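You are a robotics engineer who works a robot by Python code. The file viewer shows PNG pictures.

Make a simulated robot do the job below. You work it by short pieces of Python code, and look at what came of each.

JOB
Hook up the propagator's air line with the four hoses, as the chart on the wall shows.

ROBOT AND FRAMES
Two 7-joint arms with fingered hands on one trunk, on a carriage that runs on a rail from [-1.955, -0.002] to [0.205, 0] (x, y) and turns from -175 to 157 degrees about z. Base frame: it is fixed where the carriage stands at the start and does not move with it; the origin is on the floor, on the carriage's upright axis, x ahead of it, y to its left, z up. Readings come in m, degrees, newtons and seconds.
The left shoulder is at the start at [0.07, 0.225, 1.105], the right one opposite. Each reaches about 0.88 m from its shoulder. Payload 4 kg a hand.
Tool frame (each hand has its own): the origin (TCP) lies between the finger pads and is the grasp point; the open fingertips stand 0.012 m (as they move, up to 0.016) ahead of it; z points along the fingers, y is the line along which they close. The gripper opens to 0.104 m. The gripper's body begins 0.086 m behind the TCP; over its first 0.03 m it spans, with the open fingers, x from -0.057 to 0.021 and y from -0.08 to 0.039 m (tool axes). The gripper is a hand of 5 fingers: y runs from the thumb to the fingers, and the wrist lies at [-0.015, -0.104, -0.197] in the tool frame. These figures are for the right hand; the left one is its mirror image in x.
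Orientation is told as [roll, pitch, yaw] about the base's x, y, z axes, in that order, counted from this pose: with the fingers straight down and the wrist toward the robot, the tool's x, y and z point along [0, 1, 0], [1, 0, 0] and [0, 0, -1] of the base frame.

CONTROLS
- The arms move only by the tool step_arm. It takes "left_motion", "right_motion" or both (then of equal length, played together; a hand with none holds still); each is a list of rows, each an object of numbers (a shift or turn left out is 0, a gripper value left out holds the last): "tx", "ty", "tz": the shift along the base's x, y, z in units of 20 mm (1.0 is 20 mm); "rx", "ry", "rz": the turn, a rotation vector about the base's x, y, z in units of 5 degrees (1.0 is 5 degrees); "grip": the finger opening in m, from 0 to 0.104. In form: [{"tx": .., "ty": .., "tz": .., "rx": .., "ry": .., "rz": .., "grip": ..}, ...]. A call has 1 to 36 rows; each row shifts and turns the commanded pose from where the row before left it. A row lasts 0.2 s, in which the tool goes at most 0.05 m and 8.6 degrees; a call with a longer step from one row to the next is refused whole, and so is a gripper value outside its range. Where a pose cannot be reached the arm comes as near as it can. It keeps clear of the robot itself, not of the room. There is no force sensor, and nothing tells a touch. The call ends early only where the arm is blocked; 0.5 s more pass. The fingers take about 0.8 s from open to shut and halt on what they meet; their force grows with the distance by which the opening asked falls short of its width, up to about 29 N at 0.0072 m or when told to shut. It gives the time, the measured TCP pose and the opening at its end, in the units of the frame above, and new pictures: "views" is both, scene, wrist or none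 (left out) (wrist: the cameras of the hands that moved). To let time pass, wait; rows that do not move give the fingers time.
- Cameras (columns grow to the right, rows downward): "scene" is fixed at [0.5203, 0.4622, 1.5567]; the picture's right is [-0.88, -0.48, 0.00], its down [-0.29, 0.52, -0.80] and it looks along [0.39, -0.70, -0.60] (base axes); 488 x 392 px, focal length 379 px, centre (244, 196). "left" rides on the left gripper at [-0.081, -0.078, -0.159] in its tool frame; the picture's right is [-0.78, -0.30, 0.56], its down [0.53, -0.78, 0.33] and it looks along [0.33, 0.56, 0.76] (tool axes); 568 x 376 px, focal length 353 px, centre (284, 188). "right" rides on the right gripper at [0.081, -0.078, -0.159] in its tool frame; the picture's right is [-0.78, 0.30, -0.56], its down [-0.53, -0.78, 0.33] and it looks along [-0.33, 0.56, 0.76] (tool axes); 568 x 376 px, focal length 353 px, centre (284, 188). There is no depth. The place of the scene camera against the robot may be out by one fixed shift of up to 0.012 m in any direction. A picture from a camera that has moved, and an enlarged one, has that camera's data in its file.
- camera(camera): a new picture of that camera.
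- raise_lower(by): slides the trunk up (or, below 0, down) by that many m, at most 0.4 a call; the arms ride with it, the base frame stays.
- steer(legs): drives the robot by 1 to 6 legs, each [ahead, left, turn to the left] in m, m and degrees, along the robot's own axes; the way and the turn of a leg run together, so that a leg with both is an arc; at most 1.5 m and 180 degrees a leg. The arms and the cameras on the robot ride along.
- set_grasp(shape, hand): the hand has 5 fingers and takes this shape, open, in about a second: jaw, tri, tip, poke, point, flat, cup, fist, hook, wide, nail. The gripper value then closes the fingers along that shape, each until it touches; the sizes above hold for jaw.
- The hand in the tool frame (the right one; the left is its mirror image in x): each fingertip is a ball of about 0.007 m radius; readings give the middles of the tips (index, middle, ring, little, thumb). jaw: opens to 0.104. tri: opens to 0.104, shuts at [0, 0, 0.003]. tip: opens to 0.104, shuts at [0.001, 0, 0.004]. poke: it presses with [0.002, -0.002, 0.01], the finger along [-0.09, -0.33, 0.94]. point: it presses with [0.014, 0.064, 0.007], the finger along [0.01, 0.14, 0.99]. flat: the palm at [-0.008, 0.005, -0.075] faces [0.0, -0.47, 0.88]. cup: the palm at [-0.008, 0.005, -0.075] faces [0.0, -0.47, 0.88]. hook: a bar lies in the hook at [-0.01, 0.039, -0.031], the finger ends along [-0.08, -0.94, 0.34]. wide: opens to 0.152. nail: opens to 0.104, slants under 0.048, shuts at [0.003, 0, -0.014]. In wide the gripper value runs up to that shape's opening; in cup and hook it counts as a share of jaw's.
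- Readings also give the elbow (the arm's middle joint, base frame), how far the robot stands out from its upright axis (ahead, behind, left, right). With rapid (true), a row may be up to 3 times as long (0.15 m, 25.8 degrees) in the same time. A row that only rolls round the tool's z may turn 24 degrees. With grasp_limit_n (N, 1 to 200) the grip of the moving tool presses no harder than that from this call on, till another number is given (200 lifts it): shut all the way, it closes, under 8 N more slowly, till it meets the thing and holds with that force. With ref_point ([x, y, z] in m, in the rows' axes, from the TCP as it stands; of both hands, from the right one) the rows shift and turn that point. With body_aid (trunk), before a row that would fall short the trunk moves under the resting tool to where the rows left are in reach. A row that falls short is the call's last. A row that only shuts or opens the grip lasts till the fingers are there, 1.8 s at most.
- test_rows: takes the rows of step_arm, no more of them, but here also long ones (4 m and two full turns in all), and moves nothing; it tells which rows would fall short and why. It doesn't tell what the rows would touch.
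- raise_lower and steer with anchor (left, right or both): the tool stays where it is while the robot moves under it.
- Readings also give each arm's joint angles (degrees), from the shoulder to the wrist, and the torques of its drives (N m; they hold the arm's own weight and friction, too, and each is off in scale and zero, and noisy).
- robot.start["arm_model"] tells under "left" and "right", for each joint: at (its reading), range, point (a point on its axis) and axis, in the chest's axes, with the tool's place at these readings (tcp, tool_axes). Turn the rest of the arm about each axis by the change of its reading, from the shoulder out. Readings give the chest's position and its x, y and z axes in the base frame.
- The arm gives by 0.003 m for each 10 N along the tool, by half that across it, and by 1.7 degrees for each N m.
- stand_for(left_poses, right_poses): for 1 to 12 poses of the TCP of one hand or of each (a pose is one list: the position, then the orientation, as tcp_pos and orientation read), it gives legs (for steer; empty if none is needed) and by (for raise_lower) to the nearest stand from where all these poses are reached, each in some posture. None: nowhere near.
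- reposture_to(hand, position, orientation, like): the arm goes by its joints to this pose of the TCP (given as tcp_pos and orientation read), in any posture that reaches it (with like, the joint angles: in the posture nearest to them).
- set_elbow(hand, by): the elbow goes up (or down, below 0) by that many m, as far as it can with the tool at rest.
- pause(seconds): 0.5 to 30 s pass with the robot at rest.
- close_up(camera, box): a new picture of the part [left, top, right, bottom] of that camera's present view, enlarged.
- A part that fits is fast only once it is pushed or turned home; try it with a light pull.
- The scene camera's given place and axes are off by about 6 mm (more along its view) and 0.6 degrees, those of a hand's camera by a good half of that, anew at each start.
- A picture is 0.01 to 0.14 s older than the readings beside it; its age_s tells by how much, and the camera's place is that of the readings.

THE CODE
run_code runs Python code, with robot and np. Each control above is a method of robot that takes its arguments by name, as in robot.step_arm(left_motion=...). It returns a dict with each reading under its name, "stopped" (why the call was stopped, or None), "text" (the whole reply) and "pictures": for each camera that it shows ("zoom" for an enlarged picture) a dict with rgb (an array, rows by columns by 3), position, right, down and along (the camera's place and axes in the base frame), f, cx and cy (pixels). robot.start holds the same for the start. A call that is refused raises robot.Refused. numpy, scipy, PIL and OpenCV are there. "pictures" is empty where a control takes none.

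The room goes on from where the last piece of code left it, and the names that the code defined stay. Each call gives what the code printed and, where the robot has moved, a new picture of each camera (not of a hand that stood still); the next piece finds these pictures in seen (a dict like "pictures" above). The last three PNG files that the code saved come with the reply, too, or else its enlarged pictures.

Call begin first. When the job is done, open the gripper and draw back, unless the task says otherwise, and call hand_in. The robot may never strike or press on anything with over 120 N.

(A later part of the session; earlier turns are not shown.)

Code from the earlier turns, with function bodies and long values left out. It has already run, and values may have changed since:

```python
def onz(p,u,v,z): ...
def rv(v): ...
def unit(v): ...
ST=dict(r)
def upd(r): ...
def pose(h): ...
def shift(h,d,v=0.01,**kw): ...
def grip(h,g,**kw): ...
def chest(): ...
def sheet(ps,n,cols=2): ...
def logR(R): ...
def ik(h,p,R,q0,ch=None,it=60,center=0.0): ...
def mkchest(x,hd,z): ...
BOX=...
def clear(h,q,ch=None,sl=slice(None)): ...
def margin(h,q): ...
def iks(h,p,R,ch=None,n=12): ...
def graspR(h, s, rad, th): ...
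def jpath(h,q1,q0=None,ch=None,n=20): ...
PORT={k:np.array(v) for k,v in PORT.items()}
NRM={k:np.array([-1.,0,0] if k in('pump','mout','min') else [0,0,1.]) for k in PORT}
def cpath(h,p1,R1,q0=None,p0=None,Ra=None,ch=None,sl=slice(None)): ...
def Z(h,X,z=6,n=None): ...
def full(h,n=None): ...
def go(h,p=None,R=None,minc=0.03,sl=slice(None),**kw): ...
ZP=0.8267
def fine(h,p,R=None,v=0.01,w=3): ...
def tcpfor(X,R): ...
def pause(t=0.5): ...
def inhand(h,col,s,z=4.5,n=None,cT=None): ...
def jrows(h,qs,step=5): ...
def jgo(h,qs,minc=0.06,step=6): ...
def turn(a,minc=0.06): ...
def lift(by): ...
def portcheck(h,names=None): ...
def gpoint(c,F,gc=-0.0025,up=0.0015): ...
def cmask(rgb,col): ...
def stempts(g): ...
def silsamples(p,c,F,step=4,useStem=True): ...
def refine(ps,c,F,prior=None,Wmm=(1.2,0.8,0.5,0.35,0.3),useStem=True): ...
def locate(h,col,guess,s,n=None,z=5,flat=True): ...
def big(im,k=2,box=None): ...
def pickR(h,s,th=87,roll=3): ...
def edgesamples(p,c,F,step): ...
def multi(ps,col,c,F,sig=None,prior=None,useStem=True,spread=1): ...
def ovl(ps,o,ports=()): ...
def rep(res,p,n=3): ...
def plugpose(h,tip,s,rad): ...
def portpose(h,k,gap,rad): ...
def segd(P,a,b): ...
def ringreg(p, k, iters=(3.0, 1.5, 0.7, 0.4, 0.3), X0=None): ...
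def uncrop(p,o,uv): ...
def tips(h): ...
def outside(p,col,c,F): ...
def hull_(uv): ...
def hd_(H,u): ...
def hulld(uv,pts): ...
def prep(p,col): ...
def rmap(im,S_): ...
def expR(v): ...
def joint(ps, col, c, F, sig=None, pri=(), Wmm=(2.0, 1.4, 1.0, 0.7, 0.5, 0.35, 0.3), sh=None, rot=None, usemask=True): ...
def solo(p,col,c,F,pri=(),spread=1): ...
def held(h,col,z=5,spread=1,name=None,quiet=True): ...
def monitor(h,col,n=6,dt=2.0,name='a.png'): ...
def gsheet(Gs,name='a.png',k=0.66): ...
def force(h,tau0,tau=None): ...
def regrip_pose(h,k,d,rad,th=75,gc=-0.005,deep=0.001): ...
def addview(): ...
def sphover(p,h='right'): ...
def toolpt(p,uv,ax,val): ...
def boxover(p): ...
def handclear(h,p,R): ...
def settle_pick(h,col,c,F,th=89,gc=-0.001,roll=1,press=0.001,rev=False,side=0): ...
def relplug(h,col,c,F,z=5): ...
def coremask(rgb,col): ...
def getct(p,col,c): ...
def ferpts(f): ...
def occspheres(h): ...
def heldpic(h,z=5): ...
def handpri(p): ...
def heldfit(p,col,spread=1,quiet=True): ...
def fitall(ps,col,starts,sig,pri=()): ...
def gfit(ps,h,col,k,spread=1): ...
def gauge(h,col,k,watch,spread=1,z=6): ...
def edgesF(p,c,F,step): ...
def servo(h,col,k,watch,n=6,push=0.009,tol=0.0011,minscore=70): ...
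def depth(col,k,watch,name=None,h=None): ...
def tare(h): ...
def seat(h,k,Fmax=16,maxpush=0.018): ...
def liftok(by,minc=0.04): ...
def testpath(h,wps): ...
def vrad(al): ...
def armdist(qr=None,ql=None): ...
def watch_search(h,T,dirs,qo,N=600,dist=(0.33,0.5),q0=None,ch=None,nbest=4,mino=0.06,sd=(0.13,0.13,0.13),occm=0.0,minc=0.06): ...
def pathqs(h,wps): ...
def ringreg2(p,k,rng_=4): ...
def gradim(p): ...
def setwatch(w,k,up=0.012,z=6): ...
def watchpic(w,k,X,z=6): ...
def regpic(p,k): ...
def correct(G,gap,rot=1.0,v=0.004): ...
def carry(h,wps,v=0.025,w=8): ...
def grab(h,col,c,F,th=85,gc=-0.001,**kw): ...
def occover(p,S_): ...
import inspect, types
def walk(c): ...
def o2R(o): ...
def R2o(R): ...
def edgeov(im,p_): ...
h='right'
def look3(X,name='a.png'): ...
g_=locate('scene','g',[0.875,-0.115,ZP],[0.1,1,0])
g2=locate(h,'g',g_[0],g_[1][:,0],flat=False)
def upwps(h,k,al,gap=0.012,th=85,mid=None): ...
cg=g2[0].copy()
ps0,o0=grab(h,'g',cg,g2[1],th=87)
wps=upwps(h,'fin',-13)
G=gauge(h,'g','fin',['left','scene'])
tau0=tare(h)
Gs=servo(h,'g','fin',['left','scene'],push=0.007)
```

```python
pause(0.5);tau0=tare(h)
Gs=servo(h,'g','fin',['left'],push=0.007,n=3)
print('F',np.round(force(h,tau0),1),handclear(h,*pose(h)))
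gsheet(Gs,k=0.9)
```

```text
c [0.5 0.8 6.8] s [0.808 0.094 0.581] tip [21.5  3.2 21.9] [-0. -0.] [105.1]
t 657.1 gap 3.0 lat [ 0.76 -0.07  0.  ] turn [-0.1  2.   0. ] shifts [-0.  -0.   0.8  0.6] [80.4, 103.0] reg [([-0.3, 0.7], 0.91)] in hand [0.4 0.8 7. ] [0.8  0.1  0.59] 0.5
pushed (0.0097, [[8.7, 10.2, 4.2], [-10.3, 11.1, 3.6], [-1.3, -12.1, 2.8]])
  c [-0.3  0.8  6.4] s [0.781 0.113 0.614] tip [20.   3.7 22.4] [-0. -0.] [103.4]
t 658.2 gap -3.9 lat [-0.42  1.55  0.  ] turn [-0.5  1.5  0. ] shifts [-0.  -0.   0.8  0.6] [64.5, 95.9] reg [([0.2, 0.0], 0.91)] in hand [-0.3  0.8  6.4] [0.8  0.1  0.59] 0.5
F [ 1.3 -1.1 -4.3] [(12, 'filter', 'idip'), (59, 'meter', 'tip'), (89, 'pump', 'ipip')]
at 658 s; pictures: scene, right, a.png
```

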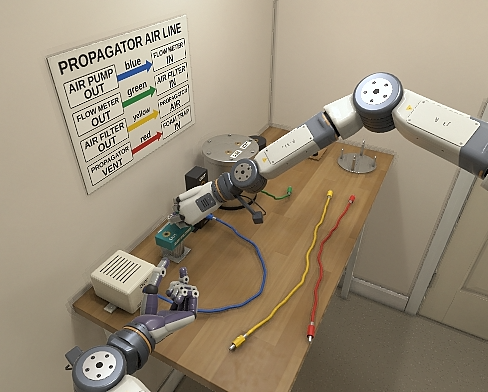

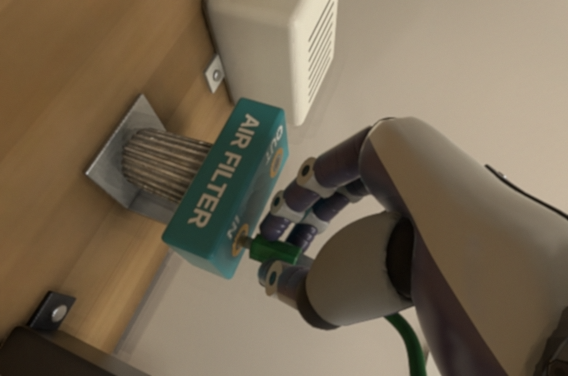

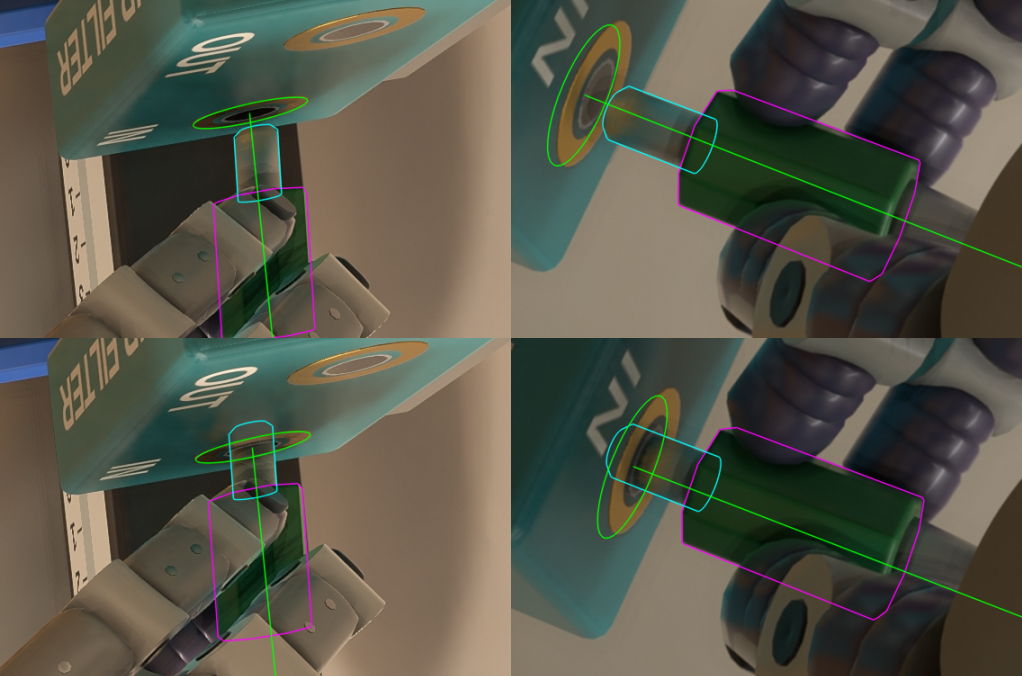

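```python
def pushon(h,col,k,watch,tau0,Fmax=10,n=4,step=0.003):
    Gs=[]
    for i in range(n):
        shift(h,-NRM[k]*step,0.003);Fo=force(h,tau0);G=gauge(h,col,k,watch);Gs.append(G);print('   F',np.round(Fo,1),tips(h),handclear(h,*pose(h))[0])
        if -Fo@NRM[k]>Fmax or G['gap']<-0.0118:break
    return Gs
Gs=pushon(h,'g','fin',['left'],tau0,n=3);gsheet(Gs,k=0.8)
```

```text
c [-0.3  0.8  6.5] s [0.809 0.094 0.58 ] tip [20.7  3.3 21.6] [-0. -0.] [92.2]
t 658.8 gap -6.3 lat [-0.27  1.34  0.  ] turn [-0.4  0.9  0. ] shifts [-0.   0.   0.   0.2] [49.2, 89.9] reg [([0.1, 0.1], 0.91)] in hand [-0.3  0.8  6.3] [0.8  0.1  0.59] 0.5
   F [-0.2 -1.8 -3.3] (0.0097, [[8.7, 10.2, 4.2], [-9.7, 12.0, 3.7], [-1.3, -12.1, 2.8]]) (9, 'filter', 'idip')
  c [-0.9  0.9  6.6] s [0.783 0.101 0.613] tip [19.5  3.5 22.6] [-0. -0.] [104.3]
t 659.5 gap -7.1 lat [-0.25  1.14  0.  ] turn [ 0.   1.9 -0. ] shifts [-0.  -0.   1.4  0.9] [50.6, 89.8] reg [([0.4, -0.3], 0.9)] in hand [-0.7  0.8  6.3] [0.8  0.09 0.6 ] 0.5
   F [ 1.3 -1.3 -6.3] (0.0098, [[9.1, 10.3, 2.9], [-9.7, 12.0, 3.7], [-1.3, -12.1, 2.8]]) (8, 'filter', 'idip')
  c [-1.9  0.8  6.5] s [0.788 0.111 0.606] tip [18.6  3.7 22.2] [-0. -0.] [89.7]
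t 660.6 gap -8.3 lat [-0.35  1.36  0.  ] turn [-0.6  1.4  0. ] shifts [-0.  -0.   1.1  0.5] [56.8, 75.0] reg [([0.6, -0.5], 0.91)] in hand [-1.6  0.6  6. ] [0.8  0.1  0.59] 0.5
   F [  3.2  -0.2 -10.1] (0.011, [[8.1, 10.1, 2.3], [-10.2, 10.7, 3.4], [-1.9, -11.4, 1.7]]) (6, 'filter', 'idip')
at 661 s; pictures: scene, right, a.png
```

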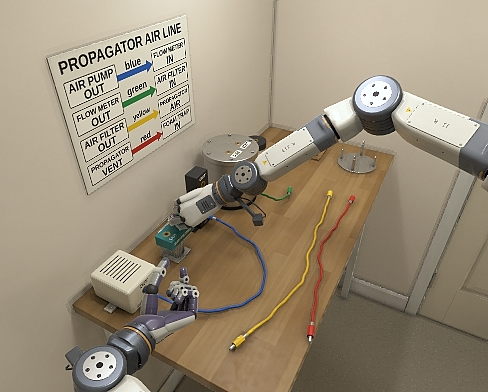

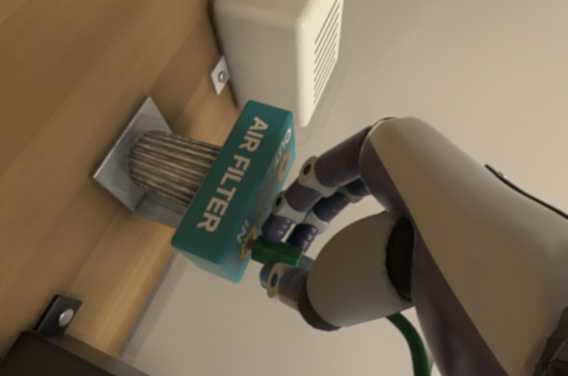

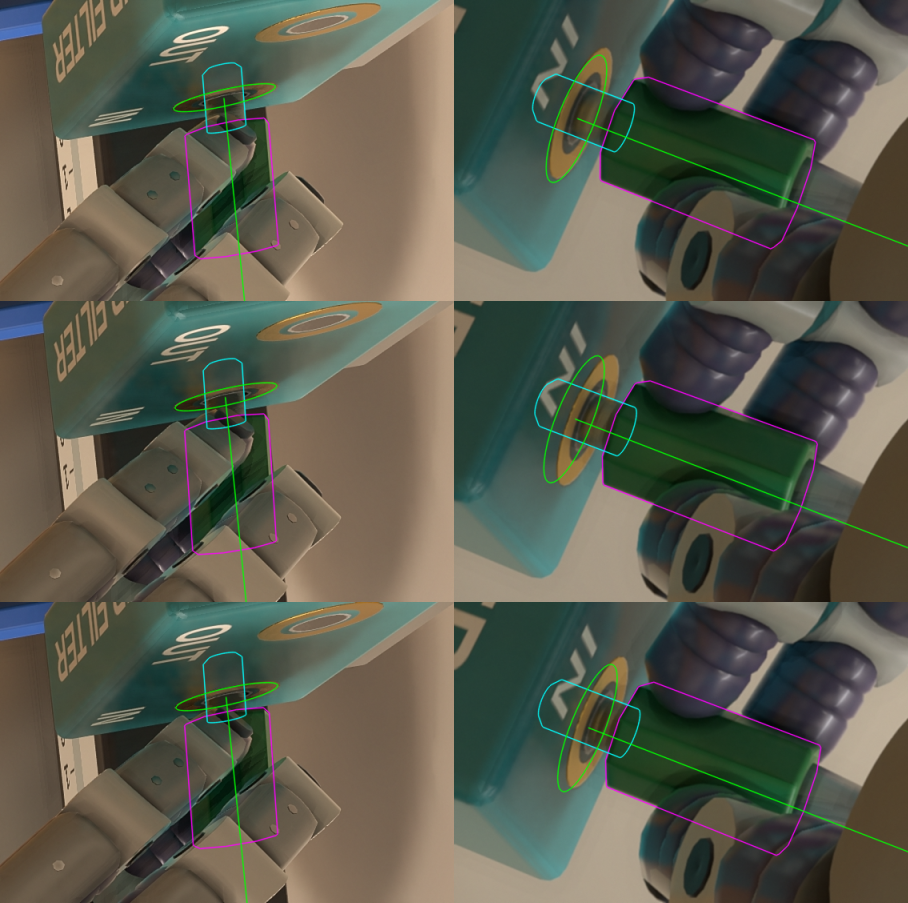

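```python
Gs=pushon(h,'g','fin',['left'],tau0,Fmax=16,n=3);gsheet(Gs,k=0.8)
```

```text
c [-2.1  0.6  6.3] s [0.804 0.089 0.587] tip [18.8  2.9 21.5] [ 0. -0.] [78.2]
t 661.5 gap -8.8 lat [-0.24  0.6   0.  ] turn [ 0.1  1.2 -0. ] shifts [-0.   0.  -0.2 -0.1] [48.9, 72.7] reg [([1.2, -1.3], 0.87)] in hand [-1.9  0.4  5.8] [0.8  0.09 0.59] 0.5
   F [  1.7  -1.  -11.5] (0.0108, [[8.0, 9.0, 2.7], [-10.2, 10.7, 3.4], [-1.9, -11.4, 1.7]]) (4, 'filter', 'idip')
  c [-2.1  0.5  6.4] s [0.775 0.101 0.624] tip [18.1  3.1 22.6] [-0. -0.] [81.6]
t 662.2 gap -11.8 lat [ 0.16 -0.08  0.  ] turn [ 0.2  1.1 -0. ] shifts [-0.  -0.   0.2  0.1] [48.2, 68.4] reg [([1.0, -1.2], 0.84)] in hand [-1.7 -0.   5.3] [0.8  0.09 0.59] 0.5
   F [-0.1 -1.2 -9.6] (0.0107, [[8.0, 9.0, 2.7], [-10.2, 10.7, 3.4], [-1.9, -11.4, 1.7]]) (2, 'filter', 'idip')
  c [-2.3 -0.   6.3] s [0.786 0.09  0.612] tip [18.2  2.3 22.2] [-0. -0.] [85.5]
t 663.0 gap -11.8 lat [0.   0.18 0.  ] turn [ 0.6  1.3 -0. ] shifts [-0.  -0.   0.5  0.3] [48.8, 77.2] reg [([1.6, -2.0], 0.79)] in hand [-2.2 -0.1  6.1] [0.8  0.08 0.59] 0.5
   F [  2.8   0.9 -15.2] (0.0111, [[7.0, 9.3, 2.1], [-10.2, 10.7, 3.4], [-1.9, -12.6, 2.5]]) (1, 'filter', 'idip')
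at 663 s; pictures: scene, right, a.png
```

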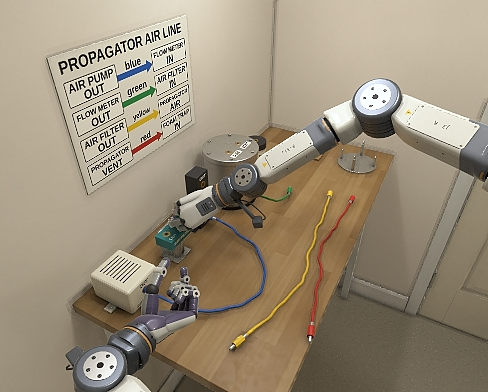

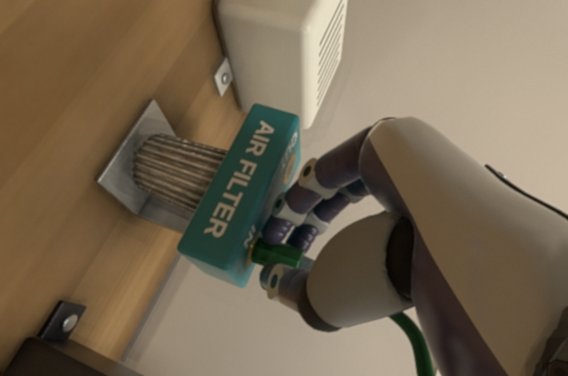

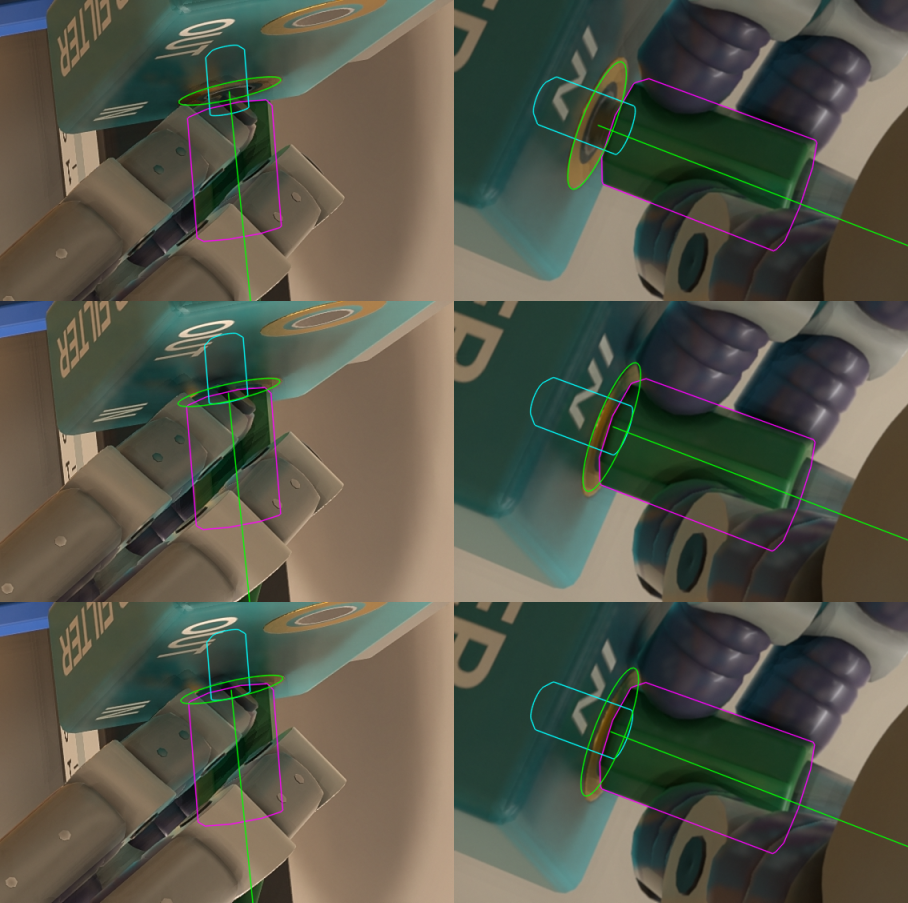

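```python
def pulltest(h,k,tau0,ease=0.008):
    n=NRM[k];shift(h,n*ease,0.004);print('ease',np.round(force(h,tau0),1));tot=0
    for j in range(5):
        shift(h,n*0.002,0.002);tot+=0.002;Fo=force(h,tau0);print('pull',round(Fo@n,1),tips(h))
        if Fo@n>3.5:break
    shift(h,-n*0.003,0.003);print('rest',np.round(force(h,tau0),1))
    grip(h,0.028,grasp_limit_n=200);pause(0.5)
pulltest(h,'fin',tau0)
tp,R_=pose(h);shift(h,vrad(-13)*0.03+[0,0,0.012],0.006)
depth('g','fin',['left','scene','right'],'a.png',h=h)
```

```text
ease [-3.5 -2.2 -4.3]
pull -3.3 (0.011, [[7.4, 9.7, 3.3], [-10.2, 10.7, 3.4], [0.4, -12.8, 3.7]])
pull -0.7 (0.0106, [[7.4, 9.7, 3.3], [-10.2, 10.7, 3.4], [0.4, -12.8, 3.7]])
pull 1.4 (0.0103, [[8.6, 9.4, 3.1], [-10.2, 10.7, 3.4], [0.4, -12.8, 3.7]])
pull 4.6 (0.0101, [[8.6, 9.4, 3.1], [-10.2, 10.7, 3.4], [0.4, -12.8, 3.7]])
rest [4.9 0.4 1.5]
opening 0.0284 [[0.0087, 0.021, 0.0037], [-0.0091, 0.0208, 0.005], [-0.0244, -0.0068, -0.0572], [-0.0371, -0.009, -0.0627], [-0.0003, -0.0213, 0.003]]
fin depth mm 11.9 tilt [-1.7 -0.4  0. ] [104.2, 3.1, 86.1] [11.9, 11.9, 11.9] [([-0.2, 0.5], 0.92), (1, 1), (0.24, 0.01)]
at 671 s; pictures: scene, right, a.png
```

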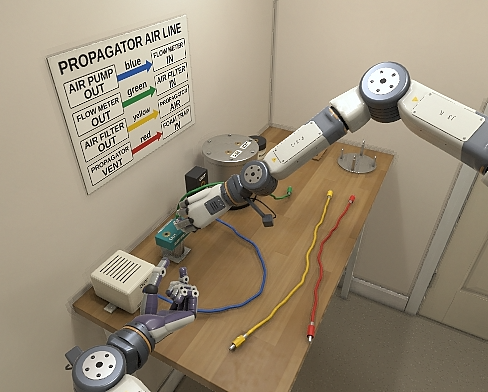

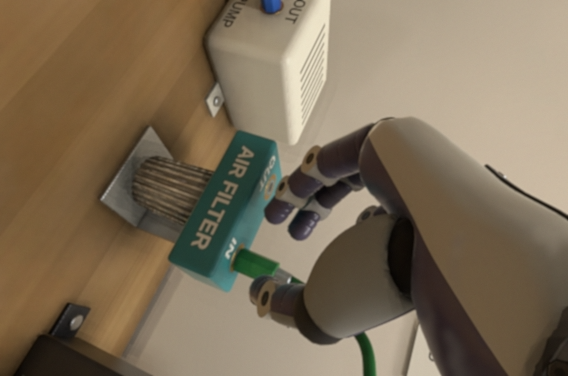

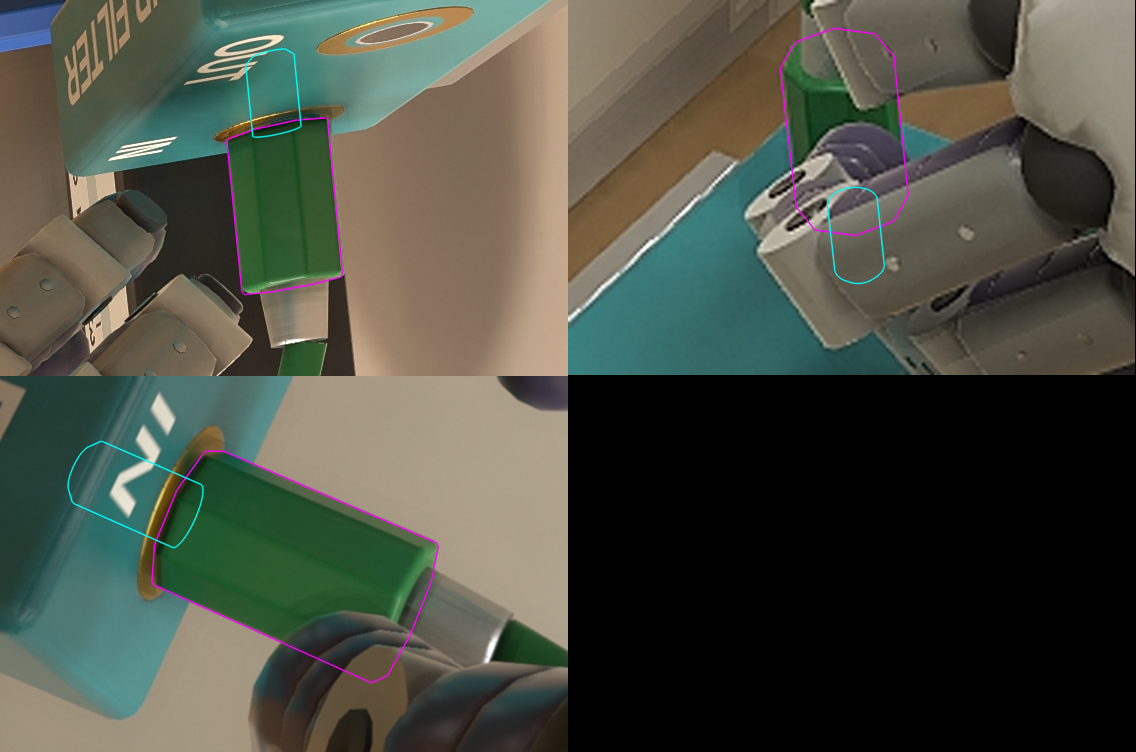

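```python
pr_,Rr=regrip_pose(h,'fin',0.012,vrad(-13),68,gc=-0.003);print(handclear(h,pr_,Rr))
go(h,pr_+vrad(-13)*0.015+[0,0,0.004],Rr,minc=0.003,v=0.006,w=3);fine(h,pr_,Rr,v=0.004)
seat(h,'fin')
shift(h,vrad(-13)*0.035+[0,0,0.012],0.006)
depth('g','fin',['left','right'],'a.png',h=h)
```

```text
[(4, 'filter', 'idip'), (58, 'meter', 'tip'), (72, 'table', 'cam')]
right at [ 1.0038 -0.1271  0.9341] [-68.1, -0.1, 76.5] err mm [-0.  -0.   0.2] deg 0.52 q [87.6, 39.7, -120.6, 78.1, -27.8, -23.7, 55.3]
right fine err mm [ 0.3 -1.1  0.2] deg [-0.  -0.2  0.1]
opening 0.0085 [[0.0095, 0.0116, 0.0048], [-0.0083, 0.0108, 0.0033], [-0.0255, -0.0069, -0.0617], [-0.0363, -0.0086, -0.0663], [0.0002, -0.0131, 0.0028]]
  push 3.0 moved 0.5 F along 3.0 [ 0.9 -3.  -3. ]
  push 6.0 moved 1.5 F along 7.4 [ 3.6 -2.5 -7.4]
  push 9.0 moved 2.1 F along 11.3 [  4.   -2.3 -11.3]
  push 12.0 moved 2.4 F along 13.3 [  3.8  -2.1 -13.3]
  push 15.0 moved 2.0 F along 16.6 [  1.8  -2.4 -16.6]
  hold 15.0 moved 1.5 F along 17.5 [  2.9  -2.3 -17.5]
  ease 5.4 moved 0.3 F along 7.4 [-0.5 -3.6 -7.4]
  pull 3.4 moved -0.1 F along 5.6 [ 4.4 -2.5 -5.6]
  pull 1.4 moved 0.1 F along 1.8 [ 3.  -2.9 -1.8]
  pull -0.6 moved -0.1 F along -1.0 [ 1.9 -2.6  1. ]
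  pull -2.6 moved -0.2 F along -4.2 [ 0.4 -3.9  4.2]
  rest 0.4 moved -0.3 F along -1.5 [-1.8 -4.8  1.5]
(0.009, [[8.4, 10.9, 4.0], [-8.2, 10.2, 2.6], [1.1, -12.8, 1.5]])
opening 0.0306 [[0.0085, 0.0223, 0.0036], [-0.0101, 0.0214, 0.0045], [-0.0247, -0.0077, -0.0576], [-0.0356, -0.0096, -0.065], [0.0004, -0.0232, 0.0035]]
fin depth mm 12.5 tilt [-2.7  0.   0. ] [105.6, 93.3] [12.5, 12.5, 12.5] [([-0.5, -0.2], 0.93), (0.02, 0.0)]
at 688 s; pictures: scene, right, a.png
```

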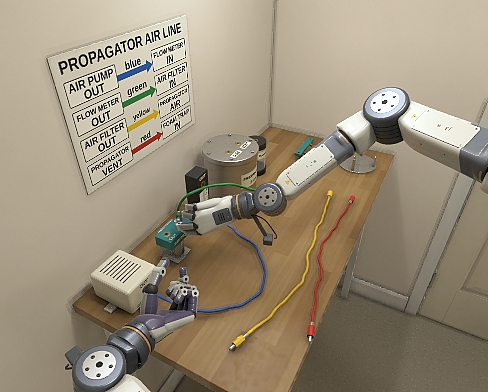

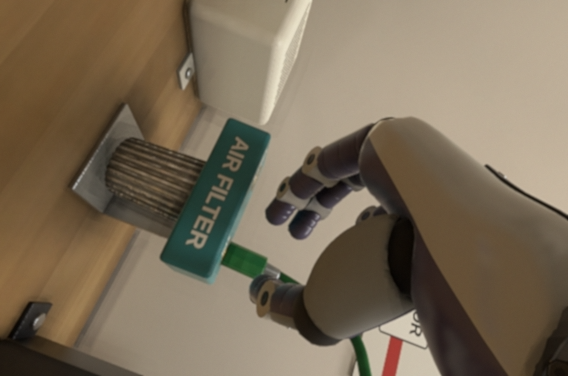

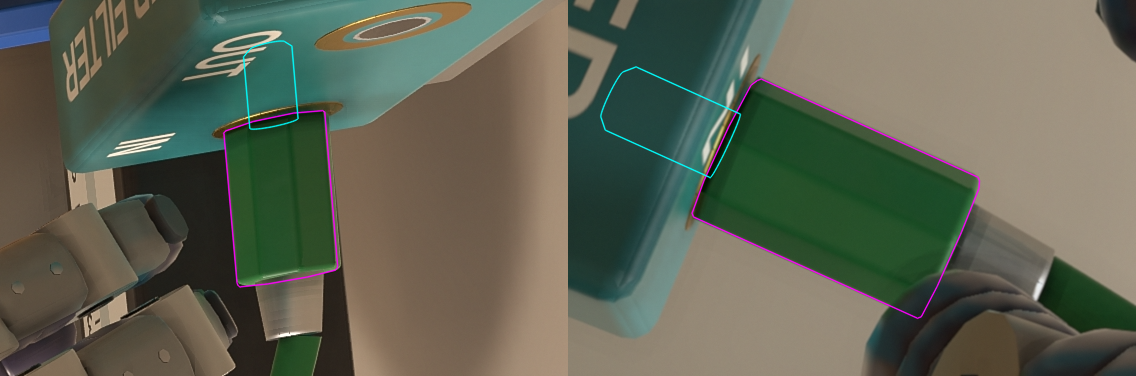

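```python
tp,R_=pose(h)
wps=[(tp+vrad(-13)*0.07+[0,0.005,0.02],R_),(np.array([0.80,-0.17,1.02]),graspR(h,[0,0,-1],vrad(-25),50))]
testpath(h,wps);carry(h,wps,v=0.02,w=6)
sheet([Z('scene',[0.92,-0.3,0.88],2.5),full('left'),full('right')],'a.png')
```

```text
reach True 
    [  93.2   47.2 -122.2  102.3  -14.7  -36.8   39.8] 0.0 23 (0.066, 'filter', 'tip')
    [ 101.    66.9 -112.   127.8   27.   -49.3   15.3] 0.0 16 (0.127, 'filter', 'tip')
  [0.9156, -0.1031, 0.9608] [  96.   46. -126.  102.  -16.  -37.   44.] (0.103, 'table', 'cam') (0.0285, [[6.8, 21.4, 4.0], [-10.1, 21.4, 4.5], [1.3, -22.6, 3.6]])
  [0.7999, -0.1688, 1.0196] [ 111.   65. -124.  128.   25.  -47.   21.] (0.223, 'table', 'cam') (0.0285, [[6.8, 21.4, 4.0], [-10.1, 21.4, 4.5], [-0.7, -21.8, 3.2]])
at 691 s; pictures: scene, right, a.png
```

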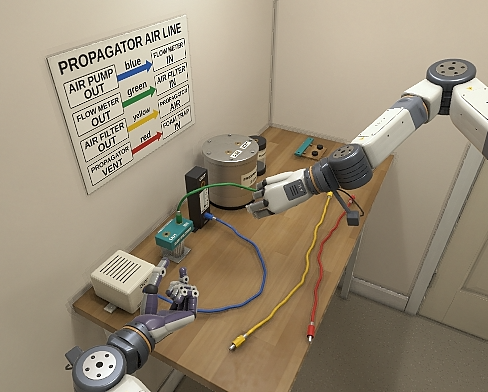

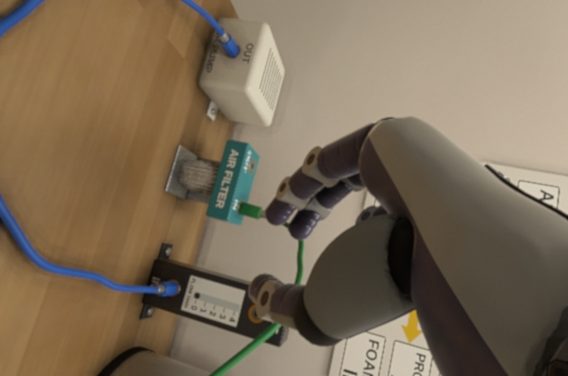

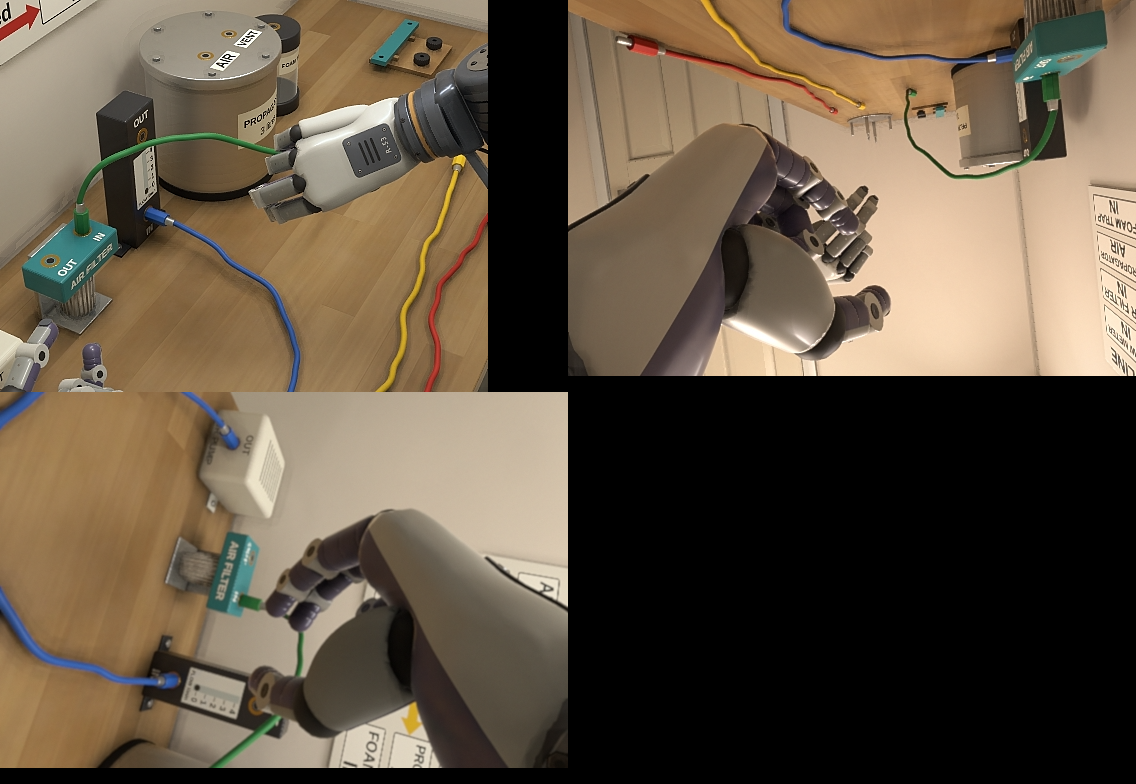

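```python
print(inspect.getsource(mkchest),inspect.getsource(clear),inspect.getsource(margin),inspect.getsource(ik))
gR0=np.array([0.845,-0.455,ZP]);sg=unit([-0.3,-1,0])
Rp=pickR('left',sg,87,1);pp=tcpfor(gR0,Rp)
def radr(r): return np.array([0,np.sin(np.radians(r)),np.cos(np.radians(r))])
for hd in(-45,-60,-75):
  for z in(1.2,1.3):
    ch=mkchest(0.2,hd,z);qs=iks('left',pp,Rp,ch,8)
    print('hd',hd,z,'pick',[(np.round(q).astype(int).tolist(),round(margin('left',q))) for q in qs[:2]])
    for r_ in(15,30,45):
        Ri=graspR('left',[1,0,0],radr(r_),80);pi_=PORT['mout']+[-0.016,0,0]
        for q in qs[:2]:
            a=cpath('left',pp+[0,0,0.14],Rp,q,pp,Rp,ch,sl=slice(19,None));b=cpath('left',pi_,Ri,a[0],pp+[0,0,0.14],Rp,ch,sl=slice(19,None))
            print('    roll',r_,np.round(b[0]).astype(int),b[1:])
```

```text
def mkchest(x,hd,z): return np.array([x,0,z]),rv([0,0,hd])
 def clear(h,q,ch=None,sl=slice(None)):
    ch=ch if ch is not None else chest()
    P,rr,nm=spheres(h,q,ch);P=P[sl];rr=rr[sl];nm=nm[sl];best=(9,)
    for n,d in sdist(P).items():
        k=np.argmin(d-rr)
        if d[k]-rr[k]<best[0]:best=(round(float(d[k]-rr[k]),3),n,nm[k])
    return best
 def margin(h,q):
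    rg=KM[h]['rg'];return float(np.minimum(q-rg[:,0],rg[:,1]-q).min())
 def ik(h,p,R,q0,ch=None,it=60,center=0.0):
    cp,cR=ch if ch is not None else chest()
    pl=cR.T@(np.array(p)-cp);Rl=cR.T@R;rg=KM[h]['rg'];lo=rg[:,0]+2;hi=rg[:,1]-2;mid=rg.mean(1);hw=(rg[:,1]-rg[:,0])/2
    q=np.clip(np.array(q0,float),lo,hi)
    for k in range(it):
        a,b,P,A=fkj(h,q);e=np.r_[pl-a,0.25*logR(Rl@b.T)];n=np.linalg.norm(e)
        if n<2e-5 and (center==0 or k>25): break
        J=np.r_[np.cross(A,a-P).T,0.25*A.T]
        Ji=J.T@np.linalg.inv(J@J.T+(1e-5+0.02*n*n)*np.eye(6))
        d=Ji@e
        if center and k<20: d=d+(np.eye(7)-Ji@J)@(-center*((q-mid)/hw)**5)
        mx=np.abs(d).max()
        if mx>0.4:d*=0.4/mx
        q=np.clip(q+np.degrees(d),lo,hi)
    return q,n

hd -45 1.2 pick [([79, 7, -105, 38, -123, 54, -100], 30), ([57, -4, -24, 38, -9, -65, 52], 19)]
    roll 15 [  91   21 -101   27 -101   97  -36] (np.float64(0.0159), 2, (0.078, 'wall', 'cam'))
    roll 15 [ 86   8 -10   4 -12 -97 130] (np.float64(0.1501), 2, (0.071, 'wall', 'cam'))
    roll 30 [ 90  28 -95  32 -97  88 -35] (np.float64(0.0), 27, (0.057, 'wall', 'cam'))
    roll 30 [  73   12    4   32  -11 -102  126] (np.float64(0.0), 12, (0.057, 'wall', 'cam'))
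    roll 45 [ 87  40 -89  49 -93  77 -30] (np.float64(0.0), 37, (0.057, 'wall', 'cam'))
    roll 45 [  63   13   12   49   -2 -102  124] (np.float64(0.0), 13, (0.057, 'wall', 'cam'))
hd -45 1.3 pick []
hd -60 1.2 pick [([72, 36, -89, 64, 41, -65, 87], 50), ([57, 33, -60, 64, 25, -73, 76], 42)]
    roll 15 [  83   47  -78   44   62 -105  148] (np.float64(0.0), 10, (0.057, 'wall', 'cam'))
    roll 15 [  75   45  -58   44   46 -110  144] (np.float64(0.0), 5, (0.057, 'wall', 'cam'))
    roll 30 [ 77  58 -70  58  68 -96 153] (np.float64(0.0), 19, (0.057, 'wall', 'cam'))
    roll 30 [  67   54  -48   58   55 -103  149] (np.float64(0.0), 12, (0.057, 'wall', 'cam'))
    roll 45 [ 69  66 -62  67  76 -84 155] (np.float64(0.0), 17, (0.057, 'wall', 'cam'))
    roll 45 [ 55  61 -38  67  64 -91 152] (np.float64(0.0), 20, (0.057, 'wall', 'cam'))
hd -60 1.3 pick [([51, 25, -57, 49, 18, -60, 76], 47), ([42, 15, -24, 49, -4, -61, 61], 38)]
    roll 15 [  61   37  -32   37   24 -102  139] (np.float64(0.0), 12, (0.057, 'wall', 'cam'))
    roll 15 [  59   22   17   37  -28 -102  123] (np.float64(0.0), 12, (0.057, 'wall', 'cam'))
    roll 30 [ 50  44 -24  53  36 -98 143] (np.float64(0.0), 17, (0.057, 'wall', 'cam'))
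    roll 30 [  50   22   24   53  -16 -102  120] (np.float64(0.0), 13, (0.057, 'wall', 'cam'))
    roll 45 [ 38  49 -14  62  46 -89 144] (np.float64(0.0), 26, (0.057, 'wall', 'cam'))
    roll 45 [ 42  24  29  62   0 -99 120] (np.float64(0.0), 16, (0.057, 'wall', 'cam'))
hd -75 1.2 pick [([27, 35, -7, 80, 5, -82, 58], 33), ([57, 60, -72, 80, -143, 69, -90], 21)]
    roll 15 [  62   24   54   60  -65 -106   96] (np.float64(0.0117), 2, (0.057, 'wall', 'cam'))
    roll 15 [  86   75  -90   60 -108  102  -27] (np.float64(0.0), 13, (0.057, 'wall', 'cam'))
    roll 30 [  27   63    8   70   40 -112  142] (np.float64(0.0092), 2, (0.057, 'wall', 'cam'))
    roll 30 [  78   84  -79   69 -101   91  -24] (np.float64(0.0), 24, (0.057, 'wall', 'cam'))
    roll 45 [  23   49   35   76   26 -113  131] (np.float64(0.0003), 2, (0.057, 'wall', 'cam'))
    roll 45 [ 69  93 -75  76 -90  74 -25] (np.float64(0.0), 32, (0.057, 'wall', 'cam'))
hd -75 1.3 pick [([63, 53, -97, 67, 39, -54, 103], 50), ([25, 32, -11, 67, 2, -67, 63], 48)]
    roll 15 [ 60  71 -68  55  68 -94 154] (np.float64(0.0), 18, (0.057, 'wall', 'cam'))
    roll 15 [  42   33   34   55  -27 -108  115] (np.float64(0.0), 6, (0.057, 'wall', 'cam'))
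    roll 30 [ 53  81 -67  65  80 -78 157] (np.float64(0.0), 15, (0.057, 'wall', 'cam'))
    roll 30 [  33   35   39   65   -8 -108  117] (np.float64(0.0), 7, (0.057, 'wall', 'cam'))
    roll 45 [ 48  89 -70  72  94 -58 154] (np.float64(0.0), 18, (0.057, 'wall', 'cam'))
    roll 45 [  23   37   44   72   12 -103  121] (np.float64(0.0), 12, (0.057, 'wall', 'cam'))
at 691 s; pictures: none, as the robot has not moved
```

```python
upd(robot.set_grasp(shape='tri',hand='left'));grip('left',0.029,grasp_limit_n=200)
turn(-59)
print(ST['left_tcp_pos'],ST['right_tcp_pos'],ST['left_joint angles'],ST['right_joint angles'])
sheet([Z('scene',[0.88,-0.35,0.88],2.5),full('left'),full('right')],'a.png')
```

```text
opening 0.0265 [[-0.0094, 0.0215, 0.0043], [0.0092, 0.0216, 0.0044], [0.0254, -0.0071, -0.0553], [0.0354, -0.0082, -0.0612], [-0.0003, -0.0213, 0.0029]]
sweep (0.053, 'prop', 'cam', 'left', np.float64(-48.272727272727266))
Traceback (most recent call last):
  File "code151", line 2, in <module>
    turn(-59)
    ~~~~^^^^^
  File "code38", line 9, in turn
    if best[0]<minc:raise RuntimeError('sweep')
                    ^^^^^^^^^^^^^^^^^^^^^^^^^^^
RuntimeError: sweep
at 694 s; pictures: scene, left
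```

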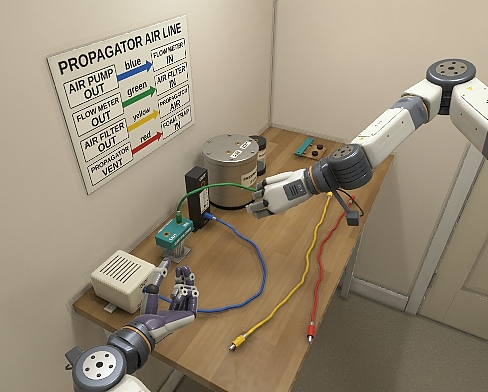

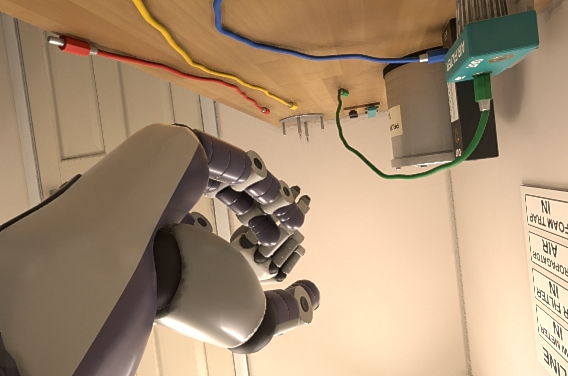

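```python
chN=mkchest(0.2,-50,1.206)
ph_=np.array([0.76,-0.42,1.05])
qh,e=ik('left',ph_,Rp,[72,36,-89,64,-139,65,-93],chN,center=0.2);print(np.round(qh),e,margin('left',qh))
BOX['ghose']=([0.86,-0.40,0.8],[1.03,-0.12,1.04])
print(jpath('left',qh));print([armdist(ql=np.array(ST['left_joint angles'])*(1-t)+qh*t) for t in np.linspace(0,1,6)])
cp,cR=chest();print([clear('left',qh,(cp,rv([0,0,t])@cR)) for t in np.linspace(0,-59,6)])
```

```text
[ 101.   28. -100.   83. -118.   83.  -88.] 2.419114132823936e-16 32.10516169908868
((0.141, 'table', 'imcp'), array([0.8251, 0.0687, 1.0082]), array([0.8521, 0.2618, 1.0494]))
[0.195, 0.182, 0.191, 0.223, 0.277, 0.269]
[(0.244, 'pump', 'idip'), (0.168, 'pump', 'idip'), (0.084, 'ghose', 'tip'), (0.007, 'ghose', 'mdip'), (0.008, 'ghose', 'mdip'), (0.067, 'ghose', 'mpip')]
at 694 s; pictures: none, as the robot has not moved
```

```python
ph_=np.array([0.76,-0.42,1.12])
qh,e=ik('left',ph_,Rp,qh,chN,center=0.2);print(np.round(qh),e,margin('left',qh))
jgo('left',[qh],minc=0.06)
turn(-59,minc=0.055)
print(ST['left_tcp_pos'],ST['right_tcp_pos'],ST['left_joint angles'],ST['right_joint angles'])
sheet([Z('scene',[0.88,-0.35,0.88],2.5),full('left'),full('right')],'a.png')
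```

```text
[ 111.   27. -103.   81. -109.   84.  -92.] 9.062301972332053e-17 31.047580880238883
left jgo [0.8504, 0.2602, 1.1183] [-2.8, -0.9, 42.0] [98.2, 27.1, -84.0, 80.3, -122.3, 94.5, -97.0]
sweep (0.041, 'ghose', 'mdip', 'right', np.float64(0.0))
Traceback (most recent call last):
  File "code153", line 4, in <module>
    turn(-59,minc=0.055)
    ~~~~^^^^^^^^^^^^^^^^
  File "code38", line 9, in turn
    if best[0]<minc:raise RuntimeError('sweep')
                    ^^^^^^^^^^^^^^^^^^^^^^^^^^^
RuntimeError: sweep
at 699 s; pictures: scene, left
```

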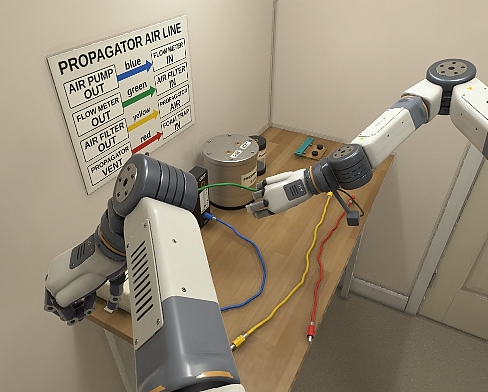

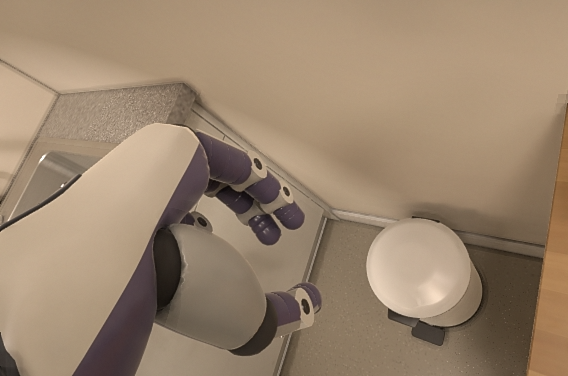

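```python
turn(-59,minc=0.038)
print(ST['left_tcp_pos'],ST['right_tcp_pos'],ST['left_joint angles'],ST['right_joint angles'])
sheet([Z('scene',[0.88,-0.35,0.88],2.5),full('left'),full('right')],'a.png')
```

```text
sweep (0.041, 'ghose', 'mdip', 'right', np.float64(0.0))
[0.1998, -0.0037, -49.6] [0.1999, -0.0001, 1.2054]
[0.7595, -0.4206, 1.118] [0.3669, -0.6005, 1.0196] [98.1, 27.0, -84.0, 80.3, -122.3, 94.5, -96.9] [110.8, 64.6, -123.5, 127.6, 25.1, -47.3, 21.3]
at 702 s; pictures: scene, right, left, a.png
```

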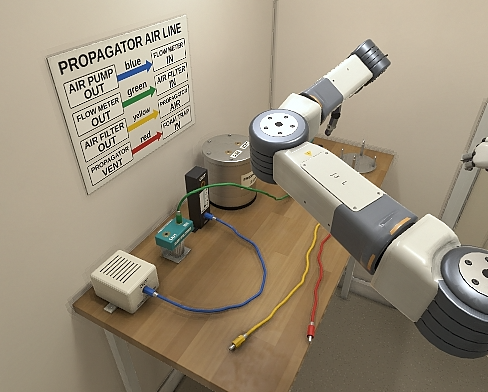

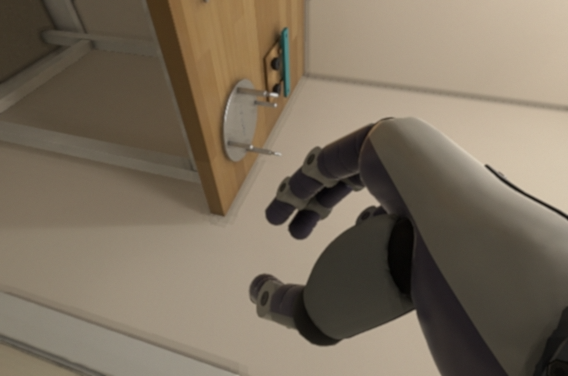

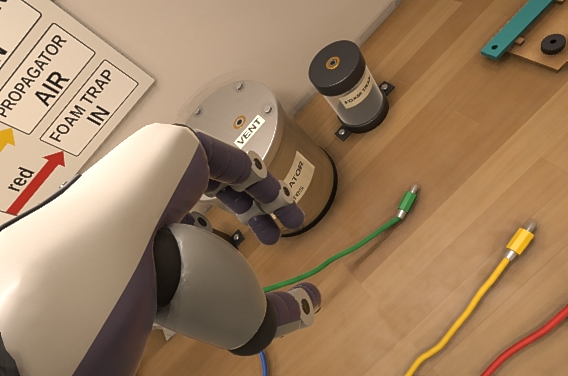

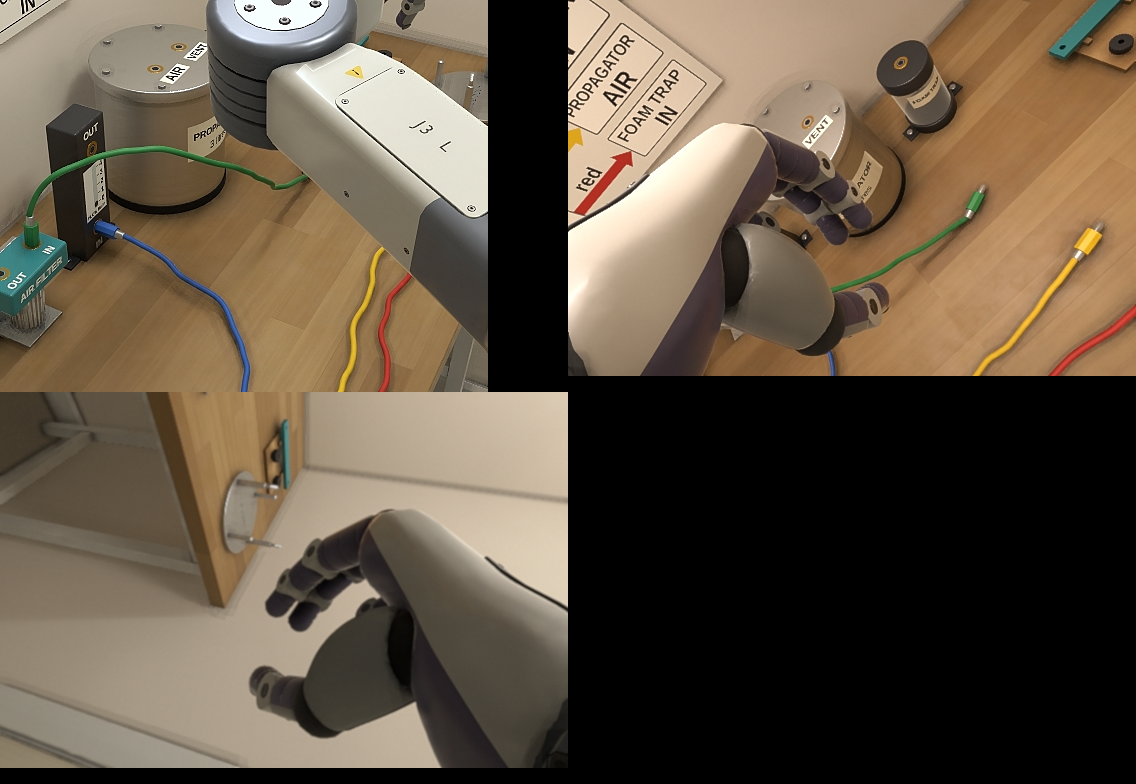

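```python
pL=full('left');g0=onz(pL,407,201,ZP);print(g0)
g_=locate('left','g',g0,[0,-1,0],'a.png',flat=False)
del BOX['ghose']
Ri=graspR('left',[1,0,0],radr(30),82);pi_=PORT['mout']+[-0.022,0,0]
qL,e=ik('left',pi_,Ri,[90,40,-95,40,-97,88,-35],center=0.1);print(np.round(qL),e,margin('left',qL),handclear('left',pi_+[0.009,0,0],Ri))
W_=watch_search('right',PORT['mout']+[-0.008,0,0],[[-0.75,-0.65,0],[-0.8,-0.55,0.15],[-0.8,-0.55,-0.1]],qL,N=900,dist=(0.33,0.55),nbest=6)
```

```text
[ 0.865  -0.5123  0.8267]
left g c [ 0.8638 -0.5114  0.8255] s [ 0.3192 -0.9477 -0.0075] roll 4.5 (0.89, 0.002) rel tcp [ 104.2  -91.2 -292.6]
[ 90.  39. -96.  43. -95.  88. -32.] 2.0206364052201326e-16 26.645897613276148 [(-6, 'meter', 'idip'), (48, 'wall', 'cam'), (52, 'prop', 'tip')]
{'ik': 602, 'clear': 75, 'occ2': 13}
1.84 [  94.   -3. -128.   66.  -52.   -0.  -37.] [ 0.7938 -0.3605  0.9673] [ 98.  72. -58.] dir [-0.81 -0.54  0.23] 0.42 0.186 (0.093, 'table', 'lmcp') path (np.float64(0.0), 16, (0.093, 'table', 'lmcp'))
1.87 [ 65.  -3. -57.  53. -54.  45. -27.] [ 0.8127 -0.3417  1.1108] [-116.   35.   85.] dir [-0.79 -0.59  0.19] 0.4 0.113 (0.159, 'prop', 'idip') path (np.float64(0.0), 15, (0.159, 'prop', 'idip'))
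1.91 [ 67.   6. -80.  60. 110. -40.  99.] [ 0.7518 -0.3374  0.9565] [ 95.  67. -36.] dir [-0.78 -0.58  0.22] 0.42 0.204 (0.081, 'table', 'lmcp') path (np.float64(0.0), 18, (0.081, 'table', 'lmcp'))
1.92 [ 87.   7. -98.  66. -43.  27. -19.] [ 0.7828 -0.3648  1.0591] [-100.   59.   93.] dir [-0.79 -0.57  0.24] 0.46 0.17 (0.163, 'prop', 'idip') path (np.float64(0.0), 16, (0.163, 'prop', 'idip'))
1.92 [ 84.  -7. -96.  29.  -9.  41.  11.] [ 0.839  -0.4496  1.0635] [-76.   2.  79.] dir [-0.81 -0.57  0.14] 0.44 0.174 (0.113, 'prop', 'idip') path (np.float64(0.0), 15, (0.113, 'prop', 'idip'))
1.92 [ 69.  13. -80.  73. -67.  29. -35.] [ 0.7518 -0.3624  1.0258] [-139.   71.   64.] dir [-0.8  -0.57  0.17] 0.47 0.203 (0.144, 'table', 'imcp') path (np.float64(0.0), 15, (0.14, 'table', 'imcp'))
at 702 s; pictures: a.png
```

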